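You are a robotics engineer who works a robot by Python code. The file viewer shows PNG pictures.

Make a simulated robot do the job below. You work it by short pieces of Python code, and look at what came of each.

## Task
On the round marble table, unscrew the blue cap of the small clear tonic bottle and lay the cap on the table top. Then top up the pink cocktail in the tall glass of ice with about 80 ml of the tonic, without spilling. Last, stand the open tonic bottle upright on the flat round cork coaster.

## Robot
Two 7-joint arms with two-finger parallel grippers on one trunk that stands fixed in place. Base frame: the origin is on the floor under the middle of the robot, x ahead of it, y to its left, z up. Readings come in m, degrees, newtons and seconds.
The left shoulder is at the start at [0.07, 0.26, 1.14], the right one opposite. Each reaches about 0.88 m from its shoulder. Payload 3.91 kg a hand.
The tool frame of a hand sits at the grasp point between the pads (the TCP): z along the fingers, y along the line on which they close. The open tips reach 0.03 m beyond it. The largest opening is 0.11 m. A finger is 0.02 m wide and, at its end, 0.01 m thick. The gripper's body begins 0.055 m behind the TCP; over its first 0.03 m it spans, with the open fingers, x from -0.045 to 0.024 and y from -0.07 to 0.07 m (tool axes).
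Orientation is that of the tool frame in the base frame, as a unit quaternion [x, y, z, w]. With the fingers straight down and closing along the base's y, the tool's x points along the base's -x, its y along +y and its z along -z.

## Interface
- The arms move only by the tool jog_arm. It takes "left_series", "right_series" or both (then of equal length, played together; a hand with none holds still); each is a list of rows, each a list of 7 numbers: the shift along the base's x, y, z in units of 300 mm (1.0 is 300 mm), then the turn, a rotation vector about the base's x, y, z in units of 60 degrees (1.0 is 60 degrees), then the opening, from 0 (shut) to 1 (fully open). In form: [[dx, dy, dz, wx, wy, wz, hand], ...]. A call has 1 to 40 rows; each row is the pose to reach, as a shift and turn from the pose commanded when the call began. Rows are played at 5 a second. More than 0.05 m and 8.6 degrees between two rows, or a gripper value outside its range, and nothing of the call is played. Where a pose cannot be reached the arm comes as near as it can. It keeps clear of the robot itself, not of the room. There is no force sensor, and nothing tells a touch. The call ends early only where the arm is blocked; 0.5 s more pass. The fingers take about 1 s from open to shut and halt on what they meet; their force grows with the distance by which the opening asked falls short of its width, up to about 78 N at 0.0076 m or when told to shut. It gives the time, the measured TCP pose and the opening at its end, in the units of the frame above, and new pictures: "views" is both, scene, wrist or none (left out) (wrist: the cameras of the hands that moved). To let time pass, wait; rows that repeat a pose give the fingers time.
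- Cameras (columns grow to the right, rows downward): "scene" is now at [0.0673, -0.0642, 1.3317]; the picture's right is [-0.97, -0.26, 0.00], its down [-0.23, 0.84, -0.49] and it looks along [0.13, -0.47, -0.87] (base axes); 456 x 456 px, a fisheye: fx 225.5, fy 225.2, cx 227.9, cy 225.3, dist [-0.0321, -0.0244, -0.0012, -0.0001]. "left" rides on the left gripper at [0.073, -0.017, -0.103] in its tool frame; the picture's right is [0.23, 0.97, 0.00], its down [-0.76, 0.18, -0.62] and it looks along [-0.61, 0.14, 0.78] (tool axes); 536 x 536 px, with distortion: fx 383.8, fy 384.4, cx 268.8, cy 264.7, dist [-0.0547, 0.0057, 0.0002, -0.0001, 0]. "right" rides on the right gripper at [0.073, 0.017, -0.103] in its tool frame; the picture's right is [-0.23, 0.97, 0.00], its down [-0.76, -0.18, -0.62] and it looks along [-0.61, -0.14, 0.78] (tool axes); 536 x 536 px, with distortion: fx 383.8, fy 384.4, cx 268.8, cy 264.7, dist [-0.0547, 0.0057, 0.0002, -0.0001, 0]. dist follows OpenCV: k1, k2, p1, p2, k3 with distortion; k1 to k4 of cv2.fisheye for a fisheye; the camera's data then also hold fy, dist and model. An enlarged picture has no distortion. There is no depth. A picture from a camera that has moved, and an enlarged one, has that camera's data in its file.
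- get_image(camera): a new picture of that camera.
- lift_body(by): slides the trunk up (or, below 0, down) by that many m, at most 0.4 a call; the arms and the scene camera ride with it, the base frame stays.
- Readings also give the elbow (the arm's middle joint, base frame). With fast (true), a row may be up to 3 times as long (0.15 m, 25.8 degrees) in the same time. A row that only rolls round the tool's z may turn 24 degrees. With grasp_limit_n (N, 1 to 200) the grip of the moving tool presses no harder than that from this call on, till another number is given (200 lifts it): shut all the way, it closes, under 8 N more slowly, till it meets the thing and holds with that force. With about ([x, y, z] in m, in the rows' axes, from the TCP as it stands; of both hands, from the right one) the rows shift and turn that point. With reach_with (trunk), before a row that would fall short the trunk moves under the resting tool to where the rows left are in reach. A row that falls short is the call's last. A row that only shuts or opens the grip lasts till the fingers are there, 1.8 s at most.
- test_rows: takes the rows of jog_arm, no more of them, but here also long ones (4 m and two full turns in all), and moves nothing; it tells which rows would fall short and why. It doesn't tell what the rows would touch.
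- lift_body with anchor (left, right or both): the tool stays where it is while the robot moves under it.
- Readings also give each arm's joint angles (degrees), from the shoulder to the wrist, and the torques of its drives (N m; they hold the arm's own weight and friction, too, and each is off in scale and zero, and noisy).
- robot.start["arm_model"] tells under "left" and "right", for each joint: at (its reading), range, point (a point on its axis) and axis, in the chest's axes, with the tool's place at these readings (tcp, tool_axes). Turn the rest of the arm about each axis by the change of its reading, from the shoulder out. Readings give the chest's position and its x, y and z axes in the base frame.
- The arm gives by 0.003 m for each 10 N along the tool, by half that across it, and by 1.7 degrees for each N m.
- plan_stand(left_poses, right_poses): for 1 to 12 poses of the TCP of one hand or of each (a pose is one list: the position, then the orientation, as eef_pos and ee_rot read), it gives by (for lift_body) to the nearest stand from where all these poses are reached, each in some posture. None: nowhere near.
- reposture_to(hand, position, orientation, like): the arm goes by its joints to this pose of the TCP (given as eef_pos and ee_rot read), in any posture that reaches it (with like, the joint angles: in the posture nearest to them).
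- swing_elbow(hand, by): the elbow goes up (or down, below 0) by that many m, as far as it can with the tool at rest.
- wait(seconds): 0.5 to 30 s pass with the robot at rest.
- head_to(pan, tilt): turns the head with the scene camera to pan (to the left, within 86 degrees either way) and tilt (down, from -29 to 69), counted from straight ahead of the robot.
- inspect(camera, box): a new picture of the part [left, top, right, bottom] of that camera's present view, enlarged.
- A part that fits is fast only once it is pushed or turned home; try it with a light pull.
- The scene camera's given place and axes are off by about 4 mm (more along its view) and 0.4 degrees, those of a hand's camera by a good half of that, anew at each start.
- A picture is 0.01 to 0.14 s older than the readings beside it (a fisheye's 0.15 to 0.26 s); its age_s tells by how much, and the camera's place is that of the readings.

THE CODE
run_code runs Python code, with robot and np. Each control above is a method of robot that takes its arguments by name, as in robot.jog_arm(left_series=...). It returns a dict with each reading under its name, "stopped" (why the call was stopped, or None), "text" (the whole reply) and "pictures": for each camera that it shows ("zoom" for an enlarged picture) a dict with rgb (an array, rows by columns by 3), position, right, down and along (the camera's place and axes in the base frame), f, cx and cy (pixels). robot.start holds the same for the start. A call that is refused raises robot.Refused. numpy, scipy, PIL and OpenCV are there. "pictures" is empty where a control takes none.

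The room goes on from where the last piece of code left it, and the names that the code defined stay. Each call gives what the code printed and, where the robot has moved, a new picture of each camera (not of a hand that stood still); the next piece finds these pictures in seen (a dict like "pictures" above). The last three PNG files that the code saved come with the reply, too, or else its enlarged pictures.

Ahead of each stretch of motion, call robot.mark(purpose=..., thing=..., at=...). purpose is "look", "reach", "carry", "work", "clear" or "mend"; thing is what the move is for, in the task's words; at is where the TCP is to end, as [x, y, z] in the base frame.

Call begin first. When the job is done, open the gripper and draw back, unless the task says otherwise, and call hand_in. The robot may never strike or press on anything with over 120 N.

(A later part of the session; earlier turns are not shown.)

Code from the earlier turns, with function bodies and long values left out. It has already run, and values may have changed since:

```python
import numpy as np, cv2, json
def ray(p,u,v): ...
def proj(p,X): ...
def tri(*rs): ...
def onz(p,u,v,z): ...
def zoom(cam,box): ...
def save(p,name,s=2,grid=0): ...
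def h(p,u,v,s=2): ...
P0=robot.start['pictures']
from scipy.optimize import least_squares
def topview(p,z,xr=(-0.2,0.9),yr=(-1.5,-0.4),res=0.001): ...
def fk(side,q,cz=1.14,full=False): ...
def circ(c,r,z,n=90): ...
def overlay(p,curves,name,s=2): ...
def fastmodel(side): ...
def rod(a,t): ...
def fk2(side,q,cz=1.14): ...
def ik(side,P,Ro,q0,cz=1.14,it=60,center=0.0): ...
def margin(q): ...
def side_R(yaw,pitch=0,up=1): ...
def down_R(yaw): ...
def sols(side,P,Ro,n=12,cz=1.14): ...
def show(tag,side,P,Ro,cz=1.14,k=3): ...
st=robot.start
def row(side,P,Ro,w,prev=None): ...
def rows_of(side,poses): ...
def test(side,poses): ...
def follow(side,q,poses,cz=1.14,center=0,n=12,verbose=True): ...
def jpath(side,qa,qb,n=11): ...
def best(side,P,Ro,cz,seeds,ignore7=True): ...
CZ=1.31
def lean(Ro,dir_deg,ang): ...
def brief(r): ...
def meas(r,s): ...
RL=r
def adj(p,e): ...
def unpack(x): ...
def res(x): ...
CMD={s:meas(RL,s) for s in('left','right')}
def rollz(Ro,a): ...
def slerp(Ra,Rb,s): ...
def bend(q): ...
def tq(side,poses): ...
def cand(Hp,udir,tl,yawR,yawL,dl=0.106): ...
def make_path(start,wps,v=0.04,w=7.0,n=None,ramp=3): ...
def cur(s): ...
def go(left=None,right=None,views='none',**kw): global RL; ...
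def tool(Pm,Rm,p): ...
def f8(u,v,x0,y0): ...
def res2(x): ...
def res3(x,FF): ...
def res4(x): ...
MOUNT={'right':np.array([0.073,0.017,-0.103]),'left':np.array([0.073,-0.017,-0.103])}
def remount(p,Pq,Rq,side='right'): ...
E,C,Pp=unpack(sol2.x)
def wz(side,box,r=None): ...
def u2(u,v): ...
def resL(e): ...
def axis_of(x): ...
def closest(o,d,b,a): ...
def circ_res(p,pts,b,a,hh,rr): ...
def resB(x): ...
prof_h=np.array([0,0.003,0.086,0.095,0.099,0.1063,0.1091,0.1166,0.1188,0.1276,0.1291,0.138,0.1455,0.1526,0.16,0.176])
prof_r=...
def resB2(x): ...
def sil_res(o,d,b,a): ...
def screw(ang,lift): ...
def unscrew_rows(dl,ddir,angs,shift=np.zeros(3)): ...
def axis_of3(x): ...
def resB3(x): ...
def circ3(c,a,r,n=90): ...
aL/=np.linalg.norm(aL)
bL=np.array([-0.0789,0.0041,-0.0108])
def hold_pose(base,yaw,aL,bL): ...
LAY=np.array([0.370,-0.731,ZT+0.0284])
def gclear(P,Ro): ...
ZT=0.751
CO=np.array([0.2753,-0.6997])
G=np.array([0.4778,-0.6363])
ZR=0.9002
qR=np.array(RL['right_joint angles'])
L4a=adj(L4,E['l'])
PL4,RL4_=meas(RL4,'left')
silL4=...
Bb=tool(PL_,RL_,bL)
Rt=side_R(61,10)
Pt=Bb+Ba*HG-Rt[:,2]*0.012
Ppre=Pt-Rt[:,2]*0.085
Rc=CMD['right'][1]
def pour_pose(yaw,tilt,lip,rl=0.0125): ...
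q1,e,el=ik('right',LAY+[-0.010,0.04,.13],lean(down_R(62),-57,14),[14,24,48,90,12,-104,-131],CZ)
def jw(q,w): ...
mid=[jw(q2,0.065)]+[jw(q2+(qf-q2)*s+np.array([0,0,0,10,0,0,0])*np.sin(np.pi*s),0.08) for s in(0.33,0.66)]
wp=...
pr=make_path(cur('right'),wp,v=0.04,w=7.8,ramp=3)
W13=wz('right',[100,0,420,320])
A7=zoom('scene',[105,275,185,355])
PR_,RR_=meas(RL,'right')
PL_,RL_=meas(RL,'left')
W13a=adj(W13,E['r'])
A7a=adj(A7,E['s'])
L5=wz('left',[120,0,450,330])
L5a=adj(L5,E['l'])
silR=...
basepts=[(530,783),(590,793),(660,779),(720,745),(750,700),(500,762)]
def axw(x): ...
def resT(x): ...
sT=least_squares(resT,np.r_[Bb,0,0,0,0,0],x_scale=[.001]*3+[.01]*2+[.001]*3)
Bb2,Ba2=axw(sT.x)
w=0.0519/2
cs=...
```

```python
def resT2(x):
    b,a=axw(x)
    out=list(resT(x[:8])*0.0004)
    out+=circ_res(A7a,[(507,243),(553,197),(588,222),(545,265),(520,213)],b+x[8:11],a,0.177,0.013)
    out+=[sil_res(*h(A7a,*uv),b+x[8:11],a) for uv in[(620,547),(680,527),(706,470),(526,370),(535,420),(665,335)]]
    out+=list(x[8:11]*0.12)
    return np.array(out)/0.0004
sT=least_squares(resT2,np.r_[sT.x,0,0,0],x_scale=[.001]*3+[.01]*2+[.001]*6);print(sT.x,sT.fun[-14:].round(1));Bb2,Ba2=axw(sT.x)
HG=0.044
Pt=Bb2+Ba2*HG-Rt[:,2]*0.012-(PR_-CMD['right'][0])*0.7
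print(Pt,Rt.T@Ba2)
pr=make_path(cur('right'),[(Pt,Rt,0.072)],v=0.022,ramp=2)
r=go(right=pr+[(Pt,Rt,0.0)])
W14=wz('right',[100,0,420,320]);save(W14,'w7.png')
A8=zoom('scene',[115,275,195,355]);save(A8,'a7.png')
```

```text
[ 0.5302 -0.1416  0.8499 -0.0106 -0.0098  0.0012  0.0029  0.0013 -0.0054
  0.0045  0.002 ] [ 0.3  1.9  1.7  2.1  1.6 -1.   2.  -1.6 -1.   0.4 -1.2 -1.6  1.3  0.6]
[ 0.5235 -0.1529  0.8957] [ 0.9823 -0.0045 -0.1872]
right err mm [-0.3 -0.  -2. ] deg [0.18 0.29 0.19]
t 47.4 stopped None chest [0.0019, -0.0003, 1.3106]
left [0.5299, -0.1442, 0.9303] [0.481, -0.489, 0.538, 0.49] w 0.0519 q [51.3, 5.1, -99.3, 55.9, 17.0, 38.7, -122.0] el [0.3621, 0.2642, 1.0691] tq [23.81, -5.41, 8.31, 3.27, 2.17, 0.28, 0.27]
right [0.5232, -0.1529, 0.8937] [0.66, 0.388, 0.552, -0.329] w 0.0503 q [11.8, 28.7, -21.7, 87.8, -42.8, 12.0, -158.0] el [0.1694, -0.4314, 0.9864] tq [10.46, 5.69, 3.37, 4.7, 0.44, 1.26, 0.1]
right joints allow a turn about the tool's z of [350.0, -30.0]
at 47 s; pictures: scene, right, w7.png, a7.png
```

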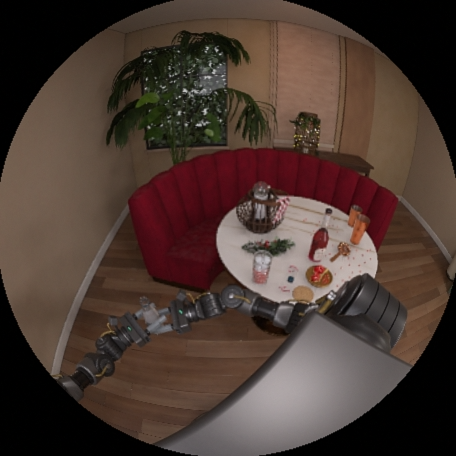

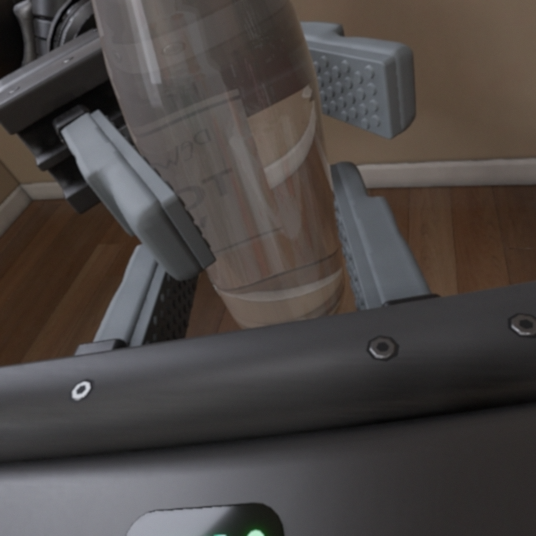

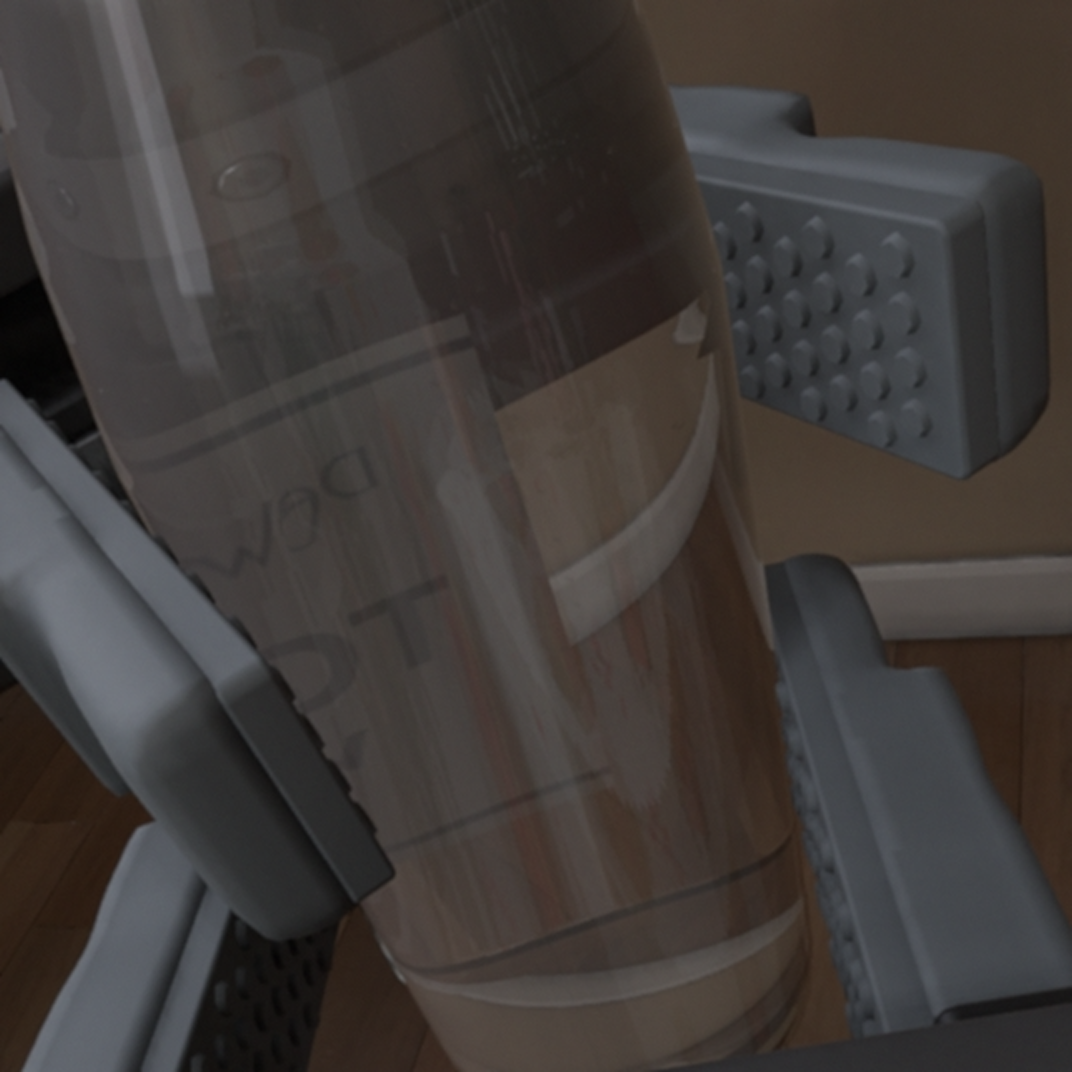

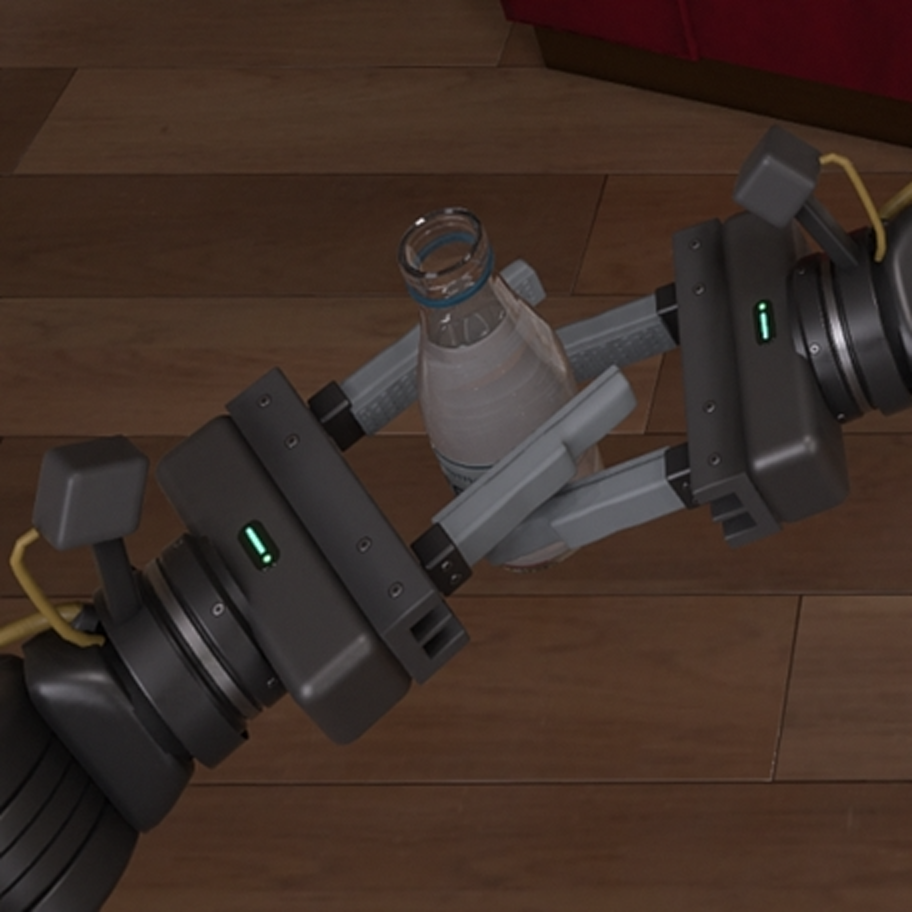

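```python
PR_,RR_=meas(RL,'right');PL_,RL_=meas(RL,'left');RT2=RL
a_in=RR_.T@Ba2;b_in=RR_.T@(Bb2-PR_);print('in right tool',a_in,b_in)
def hit_h(p,uv,b,a,t=0.0):
    o,d=h(p,*uv);s=np.linspace(0.03,0.9,8701);X=o+np.outer(s,d)-b;hh=X@a;rad=np.linalg.norm(X-np.outer(hh,a),axis=1)
    g=rad-(np.interp(hh,prof_h,prof_r)-t);i=np.argmax(g<0) if (g<0).any() else np.argmin(g);return hh[i]
print('level',[round(hit_h(L4a,uv,tool(PL4,RL4_,bL),RL4_@aL),4) for uv in[(450,295),(520,322),(590,339),(680,348),(760,345)]])
def grid(t,tb,HM):
    hs=np.arange(tb+0.00025,HM,0.0005);ri=np.interp(hs,prof_h,prof_r)-t;return hs,ri
def vol(theta,c,t=0.0022,tb=0.005,HM=0.178):
    """volume below the plane  h*cos(theta) - x*sin(theta) = c  (x toward the lip side)"""
    hs,ri=grid(t,tb,HM);th=np.radians(max(theta,1e-3));x0=(hs*np.cos(th)-c)/np.sin(th);u=np.clip(x0/ri,-1,1)
    return float((ri**2*(np.arccos(u)-u*np.sqrt(1-u*u))).sum()*0.0005*1e6)
def vrem(theta,t=0.0022,tb=0.005,HM=0.178,rl=0.01,head=0.0):
    th=np.radians(theta);return vol(theta,HM*np.cos(th)-rl*np.sin(th)+head,t,tb,HM)
for t,tb in((0.0015,0.004),(0.002,0.005),(0.0025,0.006)):
    V0=vol(0,0.134,t,tb);print(t,tb,'V0 %.0f'%V0,[(th,round(V0-vrem(th,t,tb))) for th in(70,72,74,76,78,79,80,81,82,83,84,85,86)])
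```

```text
in right tool [ 0.9823 -0.0105 -0.1869] [-0.0408  0.0009  0.0207]
level [np.float64(0.1339), np.float64(0.1337), np.float64(0.1337), np.float64(0.134), np.float64(0.1344)]
0.0015 0.004 V0 215 [(70, -3), (72, 2), (74, 9), (76, 18), (78, 31), (79, 40), (80, 50), (81, 60), (82, 71), (83, 83), (84, 95), (85, 107), (86, 119)]
0.002 0.005 V0 204 [(70, -3), (72, 2), (74, 8), (76, 17), (78, 29), (79, 37), (80, 47), (81, 57), (82, 68), (83, 79), (84, 90), (85, 102), (86, 113)]
0.0025 0.006 V0 194 [(70, -3), (72, 1), (74, 7), (76, 15), (78, 27), (79, 35), (80, 44), (81, 54), (82, 64), (83, 75), (84, 86), (85, 97), (86, 108)]
at 47 s; pictures: none, as the robot has not moved
```

```python
HM=0.178;YAW=-55
fv=np.array([np.cos(np.radians(YAW)),np.sin(np.radians(YAW)),0]);rt=np.cross(fv,[0,0,1.]);print(fv,rt)
def lipat(back,z): return np.r_[G,z]-rt*back
def bclear(P,Ro):
    b=tool(P,Ro,b_in);a=Ro@a_in;rim=circ(G,0.0375,ZR-0.0015,120)-b;hh=rim@a;rad=np.linalg.norm(rim-np.outer(hh,a),axis=1)
    dr=rad-np.interp(hh,prof_h,np.maximum(prof_r,0.0135));dh=np.maximum(hh-HM,-hh)
    return np.where(dh>0,np.hypot(np.maximum(dr,0),dh),dr).min()-0.0015
Pp0,Rp0=pour_pose(YAW,45,lipat(0.04,0.955))
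wp=[(Pt+[0.004,-0.07,0.0],side_R(42,10),0),([0.56,-0.39,0.885],side_R(-10,10),0),(Pp0,Rp0,0)]
pr=make_path(cur('right'),wp,v=0.03,w=6.5,ramp=4);print(len(pr))
Pl0,Rl0=CMD['left'];Robs=side_R(-93,-20);Pobs=np.array([0.43,0.0,0.81])
plb=[(Pl0-Rl0[:,2]*d,Rl0,0.068) for d in(0,0.008,0.028,0.055)]
pl=plb+make_path(plb[-1],[(Pl0-Rl0[:,2]*0.115+[-0.015,0,-0.01],Rl0,0.085),(Pobs,Robs,0.11)],v=0.028,w=5,ramp=1)
pr=[cur('right')]*4+pr
pl=pl+[pl[-1]]*(len(pr)-len(pl));print(len(pl))
print(robot.test_rows(left_series=rows_of('left',pl),right_series=rows_of('right',pr))['text'])
print(follow('left',np.array(RL['left_joint angles']),[pl[-1]],CZ))
for (P,Ro,_),l in zip(pr,pl): print(P.round(3),'tilt %.0f'%np.degrees(np.arccos((Ro@a_in)[2])),'%.3f %.3f'%(bclear(P,Ro),gclear(P,Ro)),l[0].round(3))
cam=dict(P0['left']);cam['position']=Pobs+Robs@MOUNT['left'];Rs_=meas(st,'left')[1]
for k in('right','down','along'): cam[k]=Robs@Rs_.T@P0['left'][k]
print(cam['position'],proj(cam,[np.r_[G,0.75],np.r_[G,0.93],np.r_[CO,0.755]]))
for th,bk,z in((60,0.025,0.935),(68,0.017,0.924),(75,0.016,0.92),(83,0.016,0.917),(86,0.016,0.917)):
    P,Ro=pour_pose(YAW,th,lipat(bk,z));print(th,P,'%.4f %.4f'%(bclear(P,Ro),gclear(P,Ro)))
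```

```text
[ 0.5736 -0.8192  0.    ] [-0.8192 -0.5736  0.    ]
25
29
every row is in reach
[ 0.43 -0.    0.81] [  29.    5.  -84.   27.   21.   86. -128.] err 0.000 [0.26 0.26 0.98]
[  29.4296    4.5778  -83.5294   26.5813   21.0641   86.4994 -127.6206]
[ 0.524 -0.153  0.896] tilt 1 0.432 0.336 [ 0.53  -0.146  0.93 ]
[ 0.524 -0.153  0.896] tilt 1 0.432 0.336 [ 0.53  -0.138  0.929]
[ 0.524 -0.153  0.896] tilt 1 0.432 0.336 [ 0.529 -0.118  0.928]
[ 0.524 -0.153  0.896] tilt 1 0.432 0.336 [ 0.528 -0.091  0.926]
[ 0.524 -0.156  0.896] tilt 1 0.429 0.332 [ 0.526 -0.079  0.925]
[ 0.524 -0.165  0.896] tilt 1 0.420 0.322 [ 0.521 -0.054  0.921]
[ 0.525 -0.18   0.896] tilt 1 0.404 0.305 [ 0.512 -0.033  0.913]
[ 0.526 -0.201  0.896] tilt 1 0.383 0.284 [ 0.497 -0.019  0.898]
[ 0.528 -0.224  0.896] tilt 1 0.360 0.262 [ 0.482 -0.011  0.88 ]
[ 0.53  -0.245  0.895] tilt 1 0.338 0.242 [ 0.467 -0.005  0.86 ]
[ 0.533 -0.266  0.895] tilt 2 0.317 0.225 [ 0.452 -0.002  0.84 ]
[ 0.537 -0.287  0.894] tilt 2 0.296 0.210 [ 0.437 -0.     0.82 ]
[ 0.541 -0.307  0.892] tilt 3 0.276 0.197 [ 0.43 -0.    0.81]
[ 0.546 -0.327  0.89 ] tilt 3 0.256 0.185 [ 0.43 -0.    0.81]
[ 0.551 -0.347  0.889] tilt 3 0.237 0.174 [ 0.43 -0.    0.81]
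[ 0.555 -0.368  0.887] tilt 2 0.217 0.162 [ 0.43 -0.    0.81]
[ 0.56  -0.388  0.885] tilt 1 0.199 0.150 [ 0.43 -0.    0.81]
[ 0.563 -0.407  0.884] tilt 3 0.180 0.136 [ 0.43 -0.    0.81]
[ 0.567 -0.426  0.882] tilt 6 0.161 0.121 [ 0.43 -0.    0.81]
[ 0.57  -0.443  0.88 ] tilt 11 0.144 0.109 [ 0.43 -0.    0.81]
[ 0.573 -0.459  0.879] tilt 15 0.128 0.097 [ 0.43 -0.    0.81]
[ 0.576 -0.475  0.877] tilt 20 0.113 0.087 [ 0.43 -0.    0.81]
[ 0.579 -0.489  0.876] tilt 25 0.098 0.078 [ 0.43 -0.    0.81]
[ 0.581 -0.503  0.874] tilt 31 0.083 0.071 [ 0.43 -0.    0.81]
[ 0.584 -0.517  0.873] tilt 36 0.067 0.064 [ 0.43 -0.    0.81]
[ 0.586 -0.529  0.871] tilt 40 0.054 0.060 [ 0.43 -0.    0.81]
[ 0.587 -0.537  0.87 ] tilt 43 0.045 0.057 [ 0.43 -0.    0.81]
[ 0.588 -0.542  0.87 ] tilt 44 0.040 0.056 [ 0.43 -0.    0.81]
[ 0.588 -0.543  0.869] tilt 45 0.038 0.055 [ 0.43 -0.    0.81]
[0.4533 0.1207 0.8434] [[194.9529 175.578 ]
 [211.492   75.6965]
 [290.8771 189.0429]]
60 [ 0.5914 -0.5413  0.8792] 0.0227 0.0653
68 [ 0.5902 -0.5421  0.8858] 0.0133 0.0696
75 [ 0.5924 -0.5406  0.8978] 0.0125 0.0724
83 [ 0.5939 -0.5396  0.9135] 0.0131 0.0729
86 [ 0.5939 -0.5396  0.9206] 0.0143 0.0732
at 47 s; pictures: scene
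```

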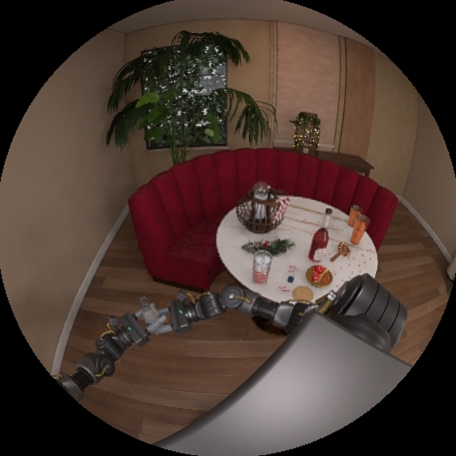

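```python
Pobs=np.array([0.42,0.03,0.82]);Robs=side_R(-90,-15)
robot.mark(purpose='clear',thing='tonic bottle, now in the right hand',at=Pobs.tolist())
pl=[(Pl0,Rl0,0.068)]+make_path((Pl0,Rl0,0.068),[(Pl0-Rl0[:,2]*0.06,Rl0,0.068),(Pl0-Rl0[:,2]*0.12+[-0.02,0,-0.015],slerp(Rl0,Robs,.15),0.085),(Pobs,Robs,0.11)],v=0.03,w=5,ramp=2)
print(len(pl),np.array([p[0] for p in pl]).round(3),tq('left',pl))
r=go(left=pl)
L6=wz('left',[0,0,330,330]);save(L6,'l2.png')
W15=wz('right',[80,0,400,320]);save(W15,'w7.png');RT3=RL
A9=zoom('scene',[120,275,196,351]);save(A9,'a7.png')
```

```text
12 [[ 0.53  -0.146  0.93 ]
 [ 0.53  -0.139  0.929]
 [ 0.529 -0.117  0.929]
 [ 0.528 -0.087  0.926]
 [ 0.522 -0.059  0.921]
 [ 0.51  -0.034  0.911]
 [ 0.495 -0.013  0.897]
 [ 0.478  0.004  0.881]
 [ 0.459  0.017  0.862]
 [ 0.44   0.026  0.841]
 [ 0.425  0.029  0.825]
 [ 0.42   0.03   0.82 ]] every row is in reach
left err mm [ 0.2 -0.2  1.4] deg [-0.17  0.37  0.18]
t 50.5 stopped None chest [0.0018, -0.0002, 1.3107]
left [0.4202, 0.0298, 0.8214] [0.432, -0.427, 0.561, 0.562] w 0.1091 q [30.6, 18.1, -92.3, 50.1, 27.9, 68.9, -124.9] el [0.2555, 0.3465, 0.9907] tq [15.27, -0.6, 4.7, 2.61, 0.72, 0.39, 0.28]
right [0.5229, -0.1526, 0.8932] [0.661, 0.389, 0.551, -0.328] w 0.0503 q [11.8, 28.7, -21.7, 87.8, -42.8, 11.9, -158.0] el [0.1694, -0.4314, 0.9864] tq [11.68, 6.1, 4.7, 5.13, 1.05, 1.98, 0.09]
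left joints allow a turn about the tool's z of [90.0, -360.0]
at 51 s; pictures: scene, left, l2.png, w7.png, a7.png
```

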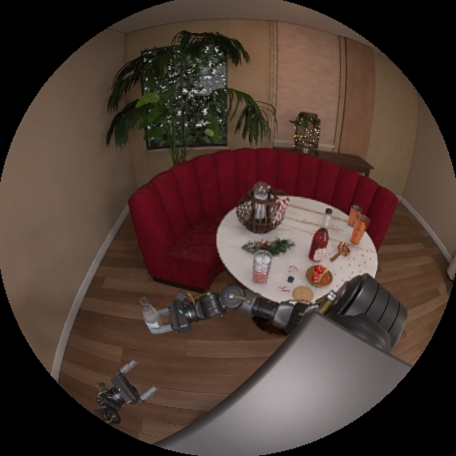

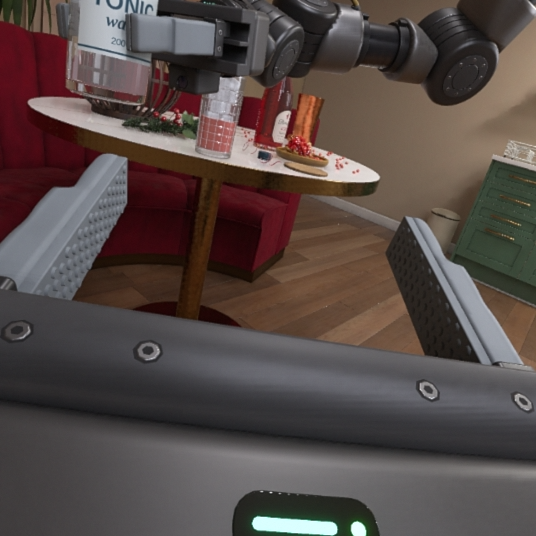

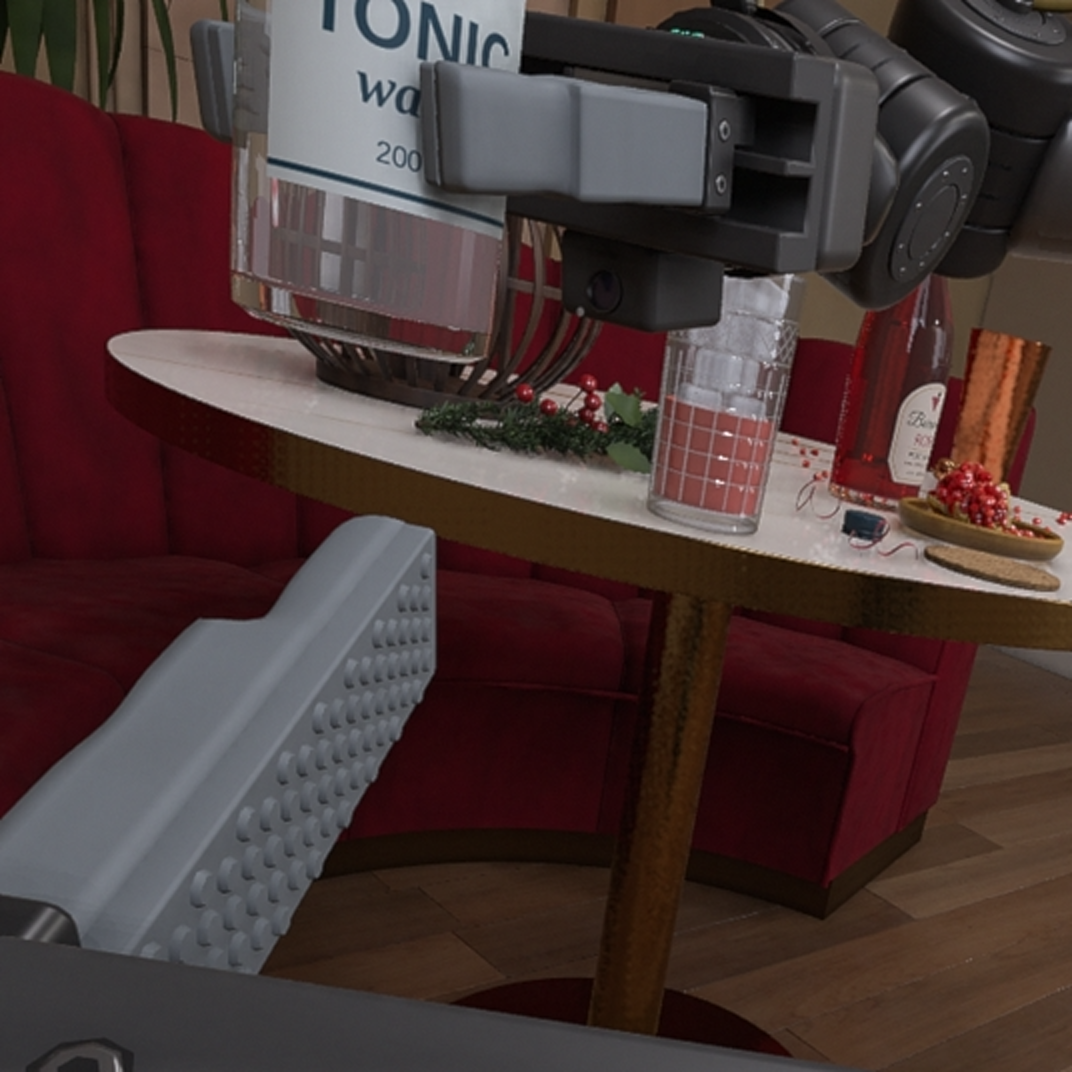

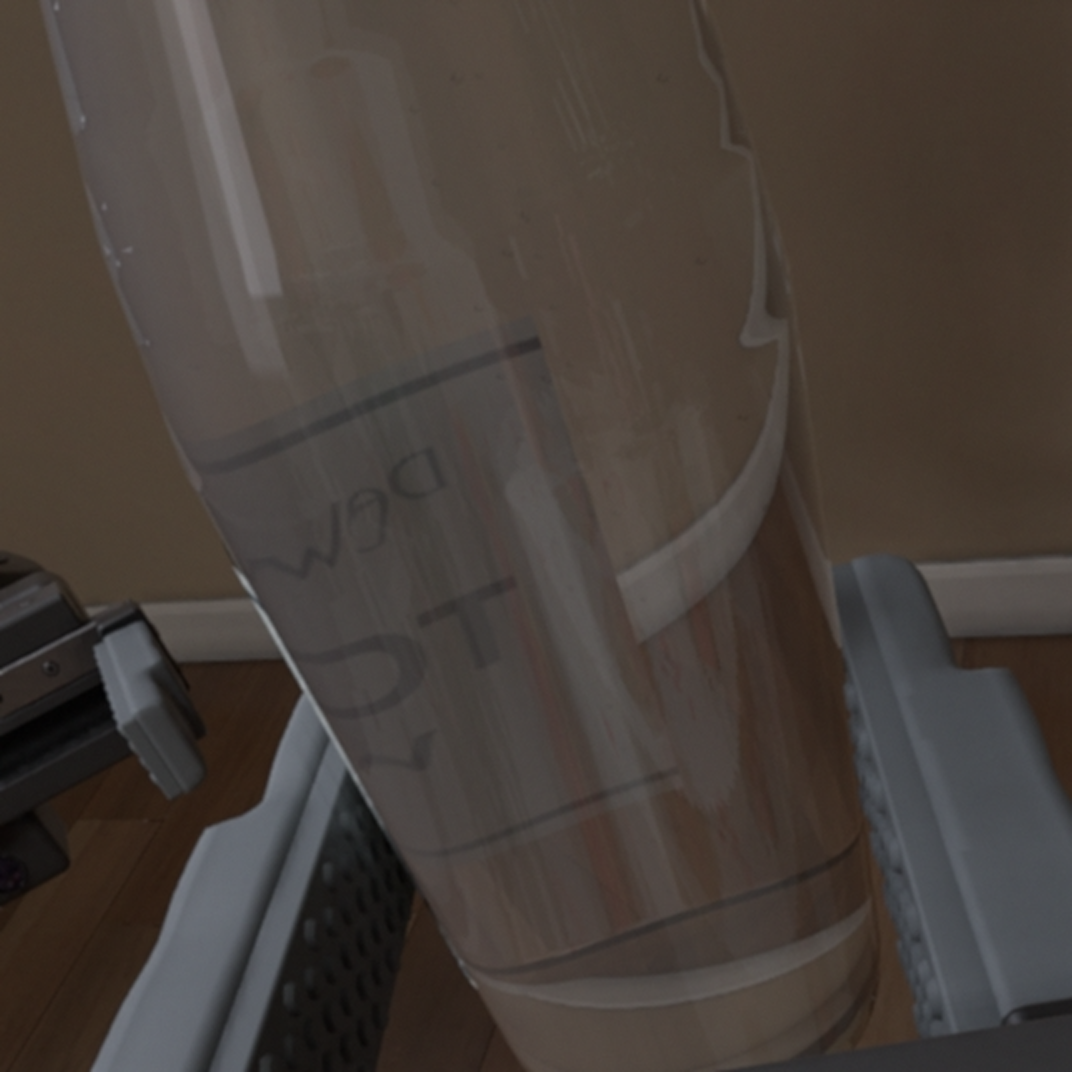

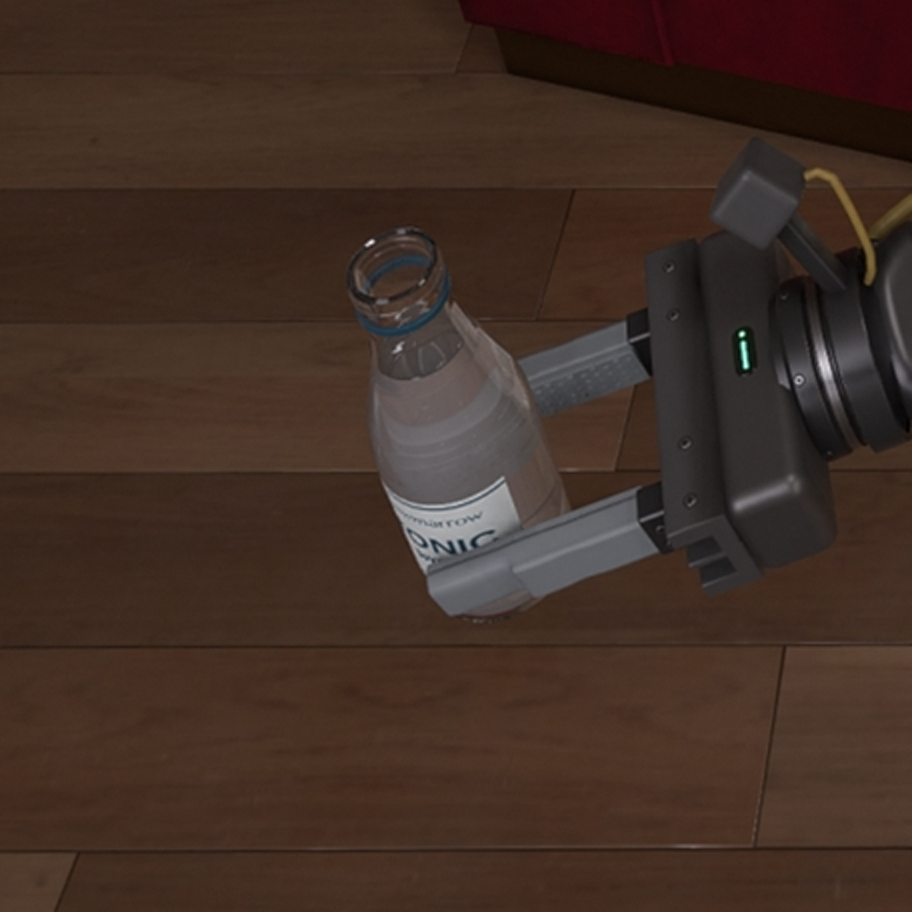

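```python
PR_,RR_=meas(RL,'right')
W15a=adj(W15,E['r']);L6a=adj(L6,E['l']);A9a=adj(A9,E['s'])
silW=[(42,2),(78,160),(112,270),(155,385),(232,565),(300,692),(360,790),(463,968),(522,1066),(706,2),(752,150),(790,275),(808,430),(832,570),(858,780),(876,930)]
silL6=[(235,10),(234,150),(231,290),(525,5),(505,240),(490,345)];baseL6=[(260,320),(340,345),(430,360),(470,362)]
def axt(x):
    a=np.array([1.,x[3],x[4]]);return x[:3],a/np.linalg.norm(a)
def resH(x):
    bi,ai=axt(x);b=tool(PR_,RR_,bi);a=RR_@ai
    out=[sil_res(*h(W15a,*uv),b,a) for uv in silW]
    out+=[sil_res(*h(L6a,*uv),b+x[5:8],a) for uv in silL6]
    for uv in baseL6:
        o,d=h(L6a,*uv);c=circ3(b+x[5:8]+a*0.0005,a,0.024,400);far=c[(c-c.mean(0))@d>0];near=c[(c-c.mean(0))@d<0]
        out.append(min(np.linalg.norm(np.cross(near-o,d),axis=1).min(),9))
    out+=[0.6*v for v in circ_res(A9a,[(347,280),(400,226),(437,250),(385,305),(360,243),(425,285)],b+x[8:11],a,HM,0.0128)]
    out+=[0.6*sil_res(*h(A9a,*uv),b+x[8:11],a) for uv in[(369,410),(378,470),(410,545),(520,362),(565,500),(490,622)]]
    out+=list(x[5:8]*0.2)+list((x[8:11]-sT.x[8:11])*0.25)+[(x[0]+0.0408)*0.3]
    return np.array(out)/0.0004
sH=least_squares(resH,np.r_[b_in,a_in[1]/a_in[0],a_in[2]/a_in[0],0,0,0,sT.x[8:11]],x_scale=[.001]*3+[.01]*2+[.001]*6);print(sH.x,sH.fun.round(1),np.sqrt(np.diag(np.linalg.inv(sH.jac.T@sH.jac))))
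print(axt(sH.x),RR_@axt(sH.x)[1])
GBOX=[170,70,260,160]
LG0=wz('left',GBOX);save(LG0,'g0.png')
SG0=zoom('scene',[224,230,300,306]);save(SG0,'g1.png')
```

```text
[-0.0404  0.0001  0.0214 -0.007  -0.192   0.0007  0.0013 -0.0042 -0.0055
  0.004   0.0018] [ 0.6  0.5 -0.3 -1.3  0.1  1.1  0.3  0.1 -0.6  1.5  0.   0.8 -0.5  0.4
 -0.4 -1.4  0.9 -0.2 -0.5 -0.5  1.6 -0.5  0.2  1.9  0.1  1.8  0.7  1.1
  0.5  2.5  2.4  2.4 -0.  -0.4 -0.1  1.3 -1.5 -1.2  0.4  0.6 -2.1 -0.
 -0.3 -0.1  0.3] [0.0006 0.0002 0.0005 0.0026 0.0037 0.0005 0.0013 0.0006 0.001  0.0005
 0.0012]
(array([-0.0404,  0.0001,  0.0214]), array([ 0.982 , -0.0069, -0.1886])) [-0.0073 -0.0093  0.9999]
at 51 s; pictures: g0.png, g1.png
```

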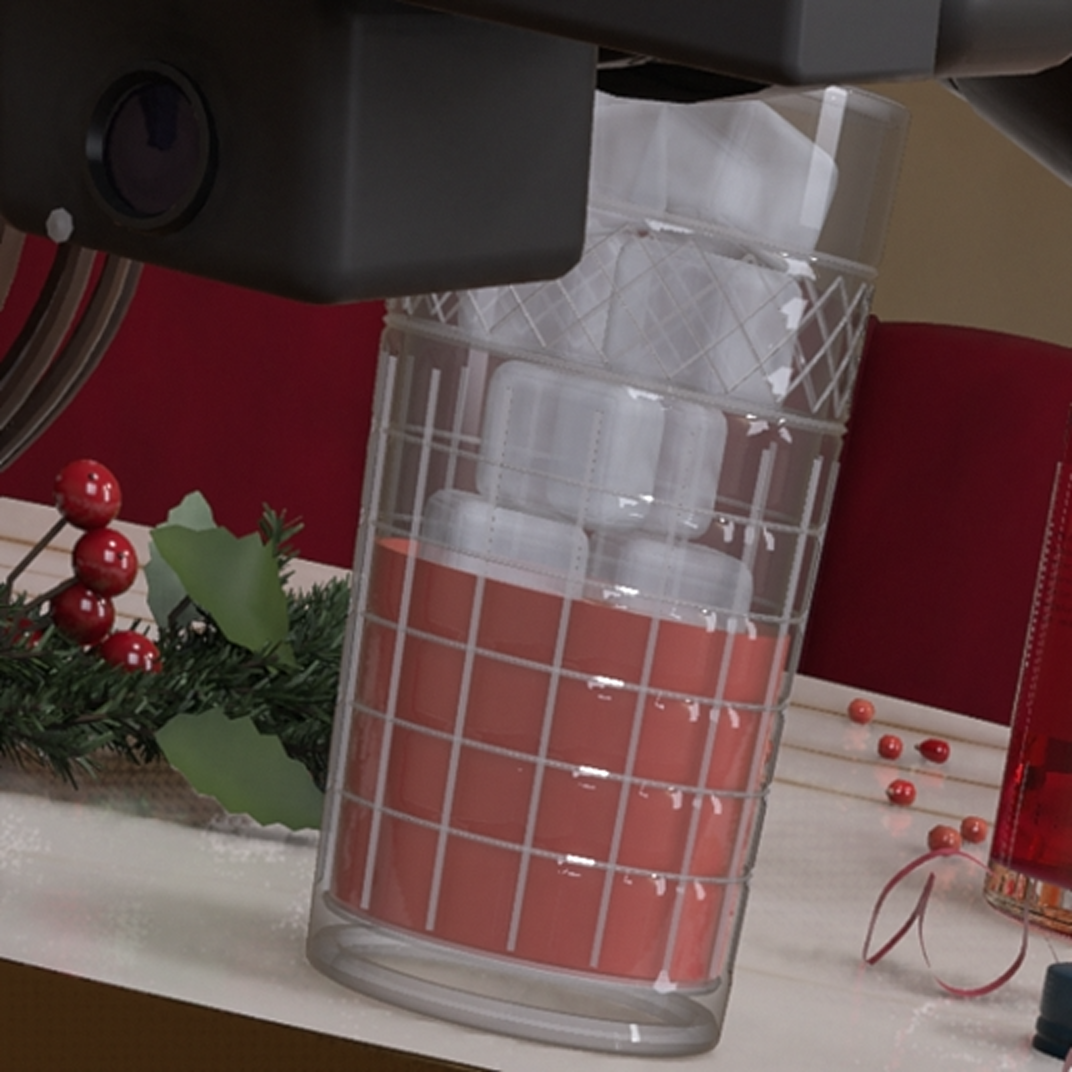

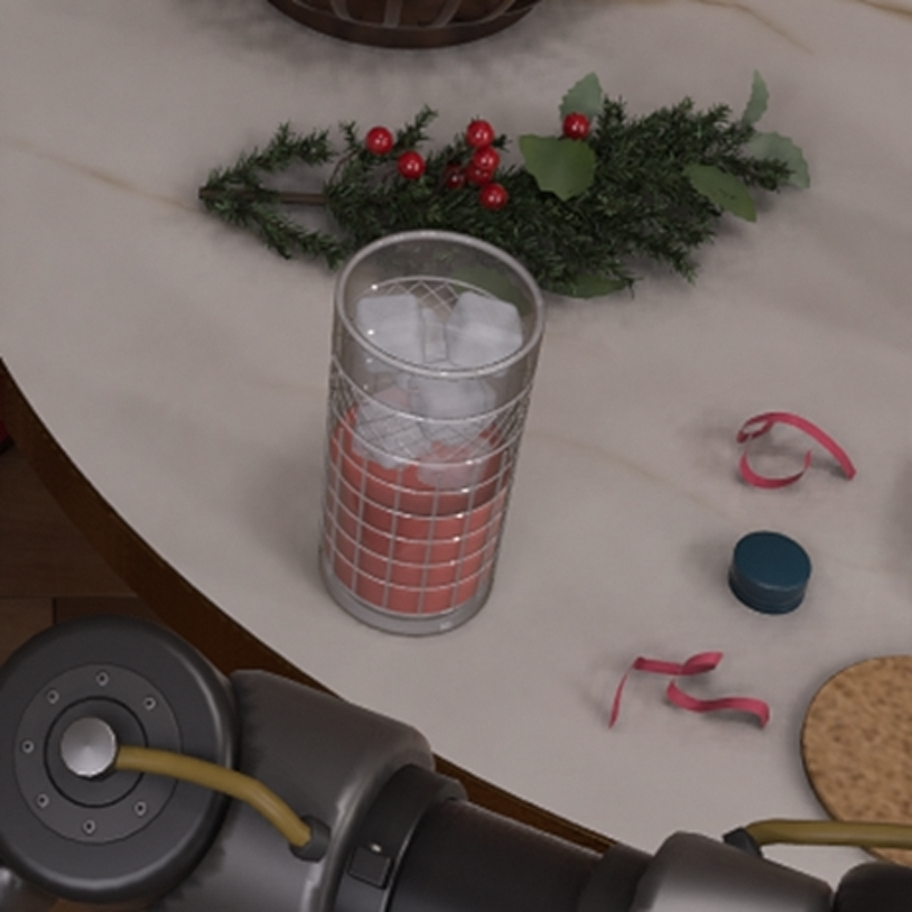

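```python
b_in,a_in=axt(sH.x)
Pp0,Rp0=pour_pose(YAW,50,lipat(0.034,0.948))
wp=[(Pt+[0.004,-0.07,0.0],side_R(42,10),0),([0.56,-0.39,0.885],side_R(-10,10),0),(Pp0,Rp0,0)]
pr=make_path(cur('right'),wp,v=0.03,w=6.5,ramp=4);t_=tq('right',pr);print(len(pr),t_,min(bclear(P,Ro) for P,Ro,_ in pr),min(gclear(P,Ro) for P,Ro,_ in pr))
if 'every row' in t_:
    robot.mark(purpose='carry',thing='open tonic bottle, to the tall glass',at=Pp0.tolist())
    r=go(right=pr)
    L7=wz('left',[120,0,300,180]);save(L7,'l2.png')
    A10=zoom('scene',[205,222,295,312]);save(A10,'a7.png')
    W16=wz('right',[80,0,400,320]);save(W16,'w7.png');RP0=RL
```

```text
26 every row is in reach 0.032806448238450046 0.05809540574694865
right err mm [ 0.2 -0.6  0.2] deg [ 0.02  0.14 -0.06]
t 56.9 stopped None chest [0.002, -0.0005, 1.3104]
left [0.4206, 0.0294, 0.8213] [0.432, -0.428, 0.56, 0.563] w 0.1091 q [30.7, 18.1, -92.3, 50.1, 27.8, 68.9, -124.9] el [0.2555, 0.3465, 0.9907] tq [15.13, 0.29, 4.55, 2.37, 0.83, 0.3, 0.27]
right [0.5889, -0.5429, 0.8713] [0.494, -0.563, 0.662, -0.024] w 0.0503 q [13.9, 0.4, 20.4, 72.8, 27.0, -1.4, -131.1] el [0.189, -0.2716, 0.9516] tq [13.11, 5.26, -2.12, 6.56, -0.14, 1.96, -0.1]
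right joints allow a turn about the tool's z of [110.0, -260.0]
at 57 s; pictures: scene, right, l2.png, a7.png, w7.png
```

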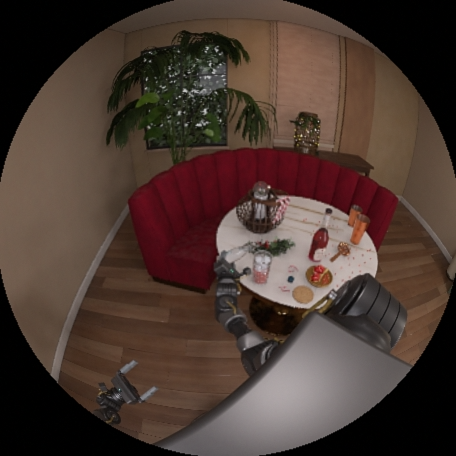

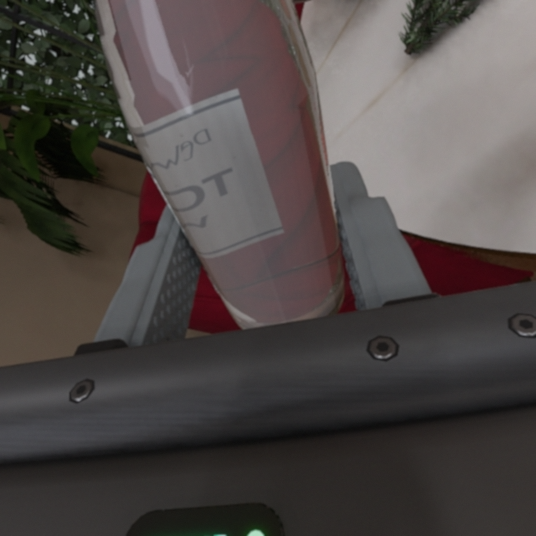

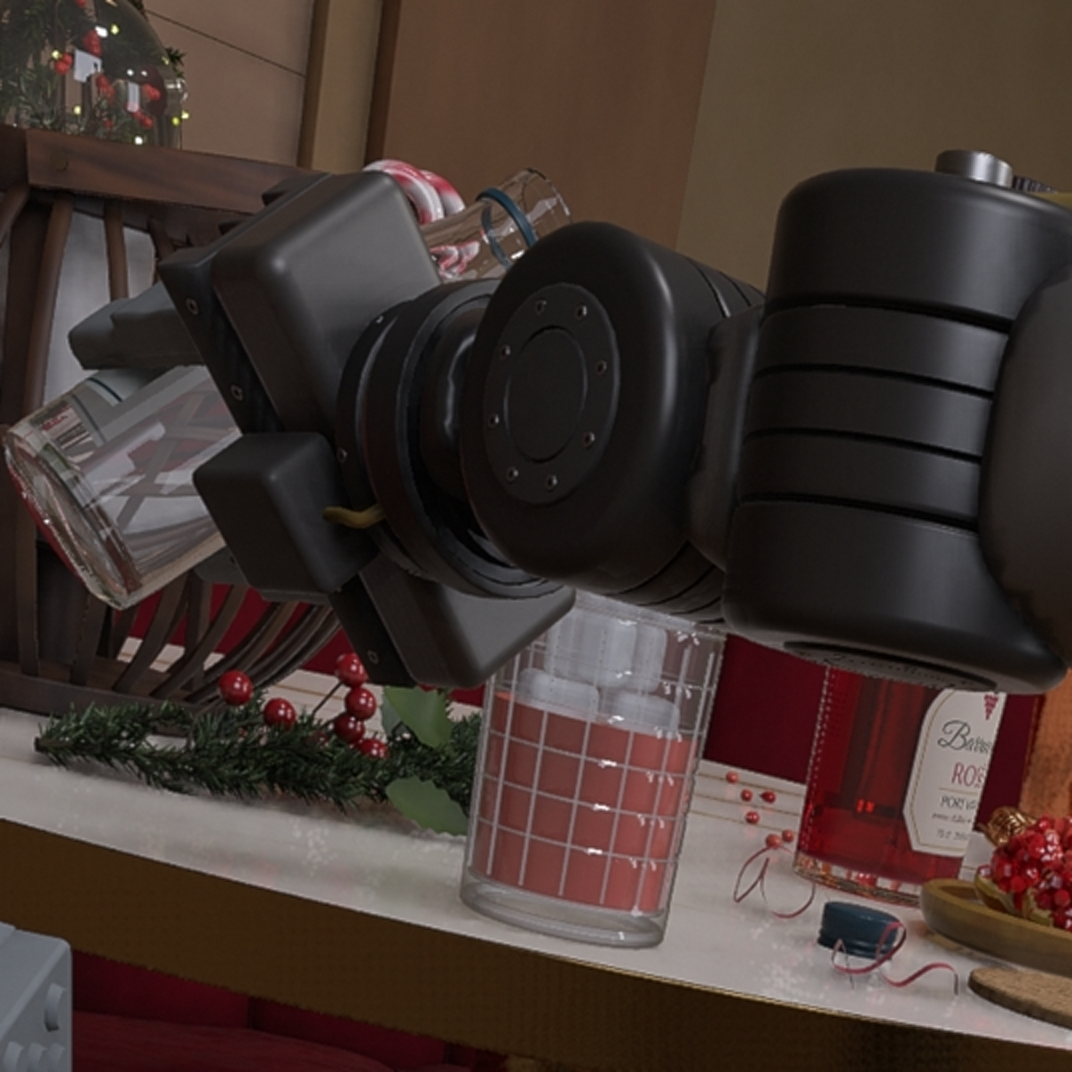

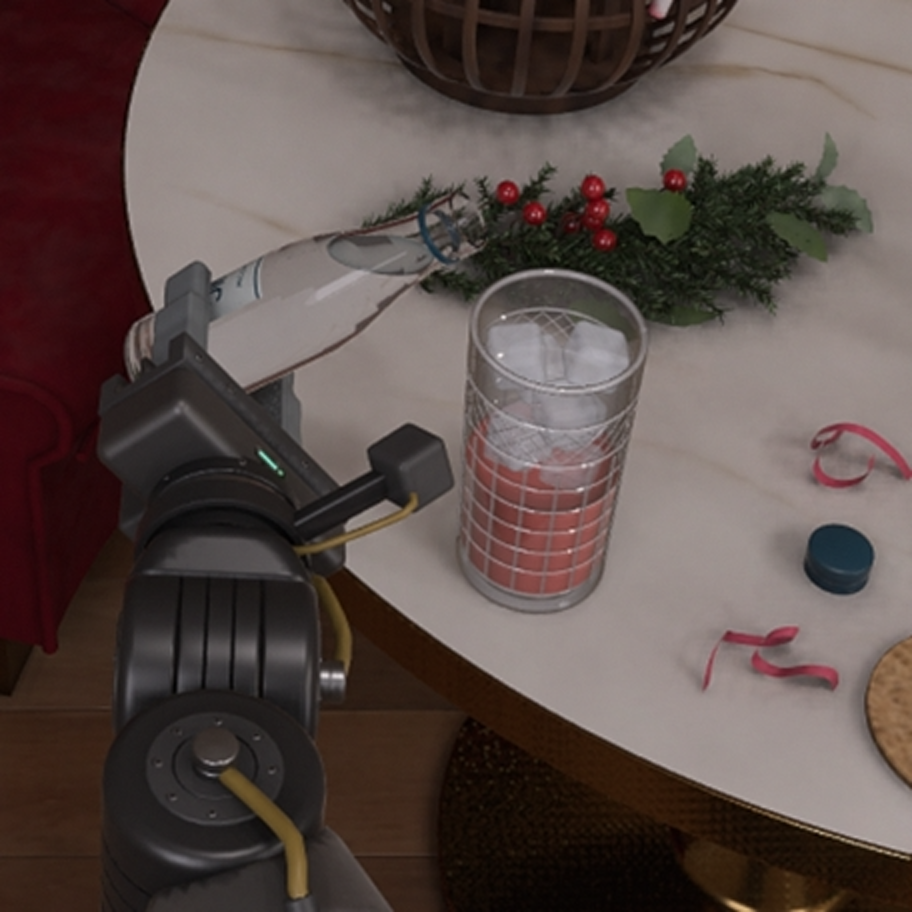

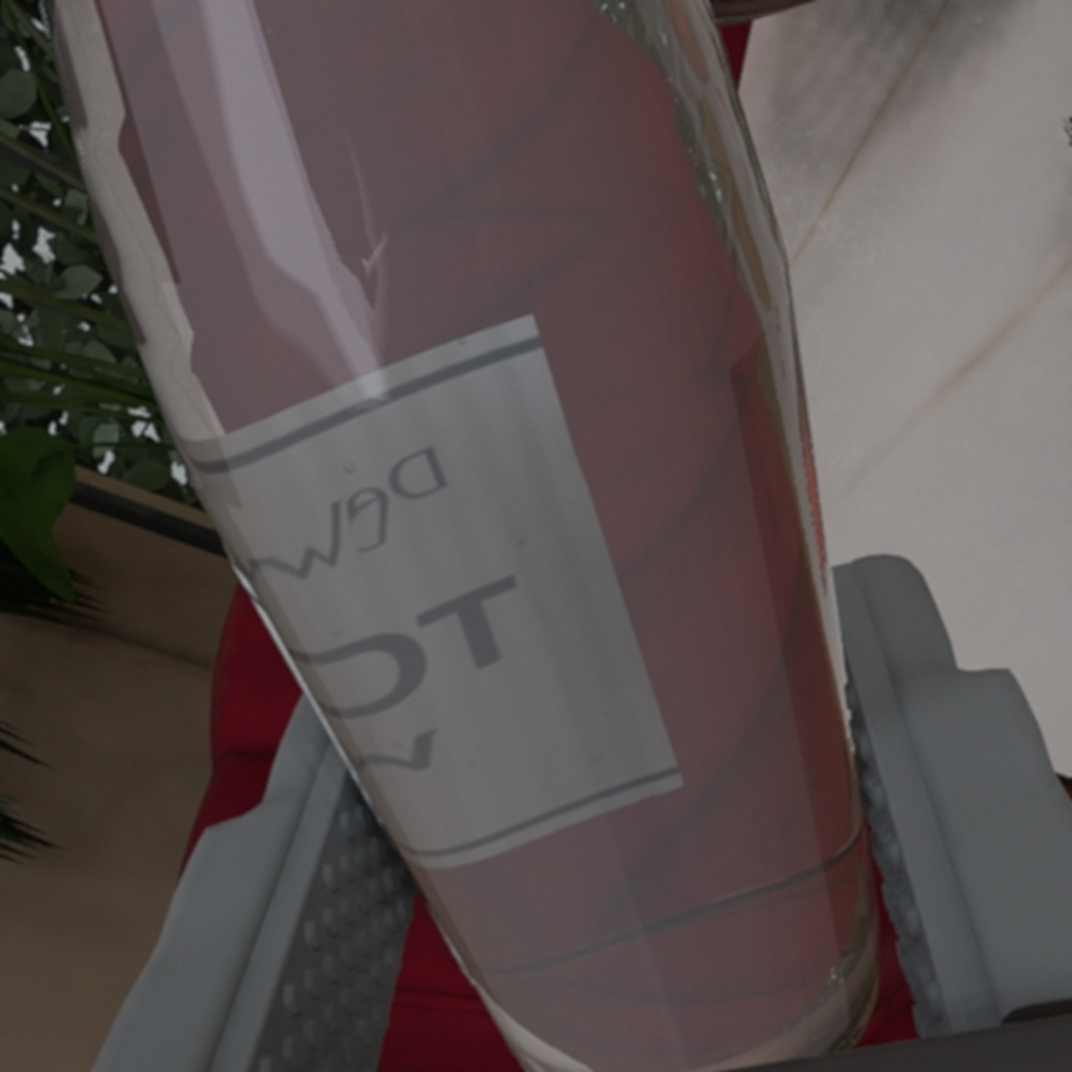

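```python
PR_,RR_=meas(RL,'right');b=tool(PR_,RR_,b_in);a=RR_@a_in
cs=[circ3(b+a*hh,a,rr) for hh,rr in((0.003,.026),(HM,.0128),(0.163,0.0145))]+[circ(G,.039,ZR),circ(G,.0354,ZT+0.002),circ(G,.033,0.816)]
overlay(adj(L7,E['l']),cs,'o1.png')
A11=zoom('scene',[222,225,298,301]);overlay(adj(A11,E['s']),cs,'o2.png')
print('tilt',np.degrees(np.arccos(a[2])))
```

```text
tilt 49.89272341991299
at 57 s; pictures: o1.png, o2.png
```

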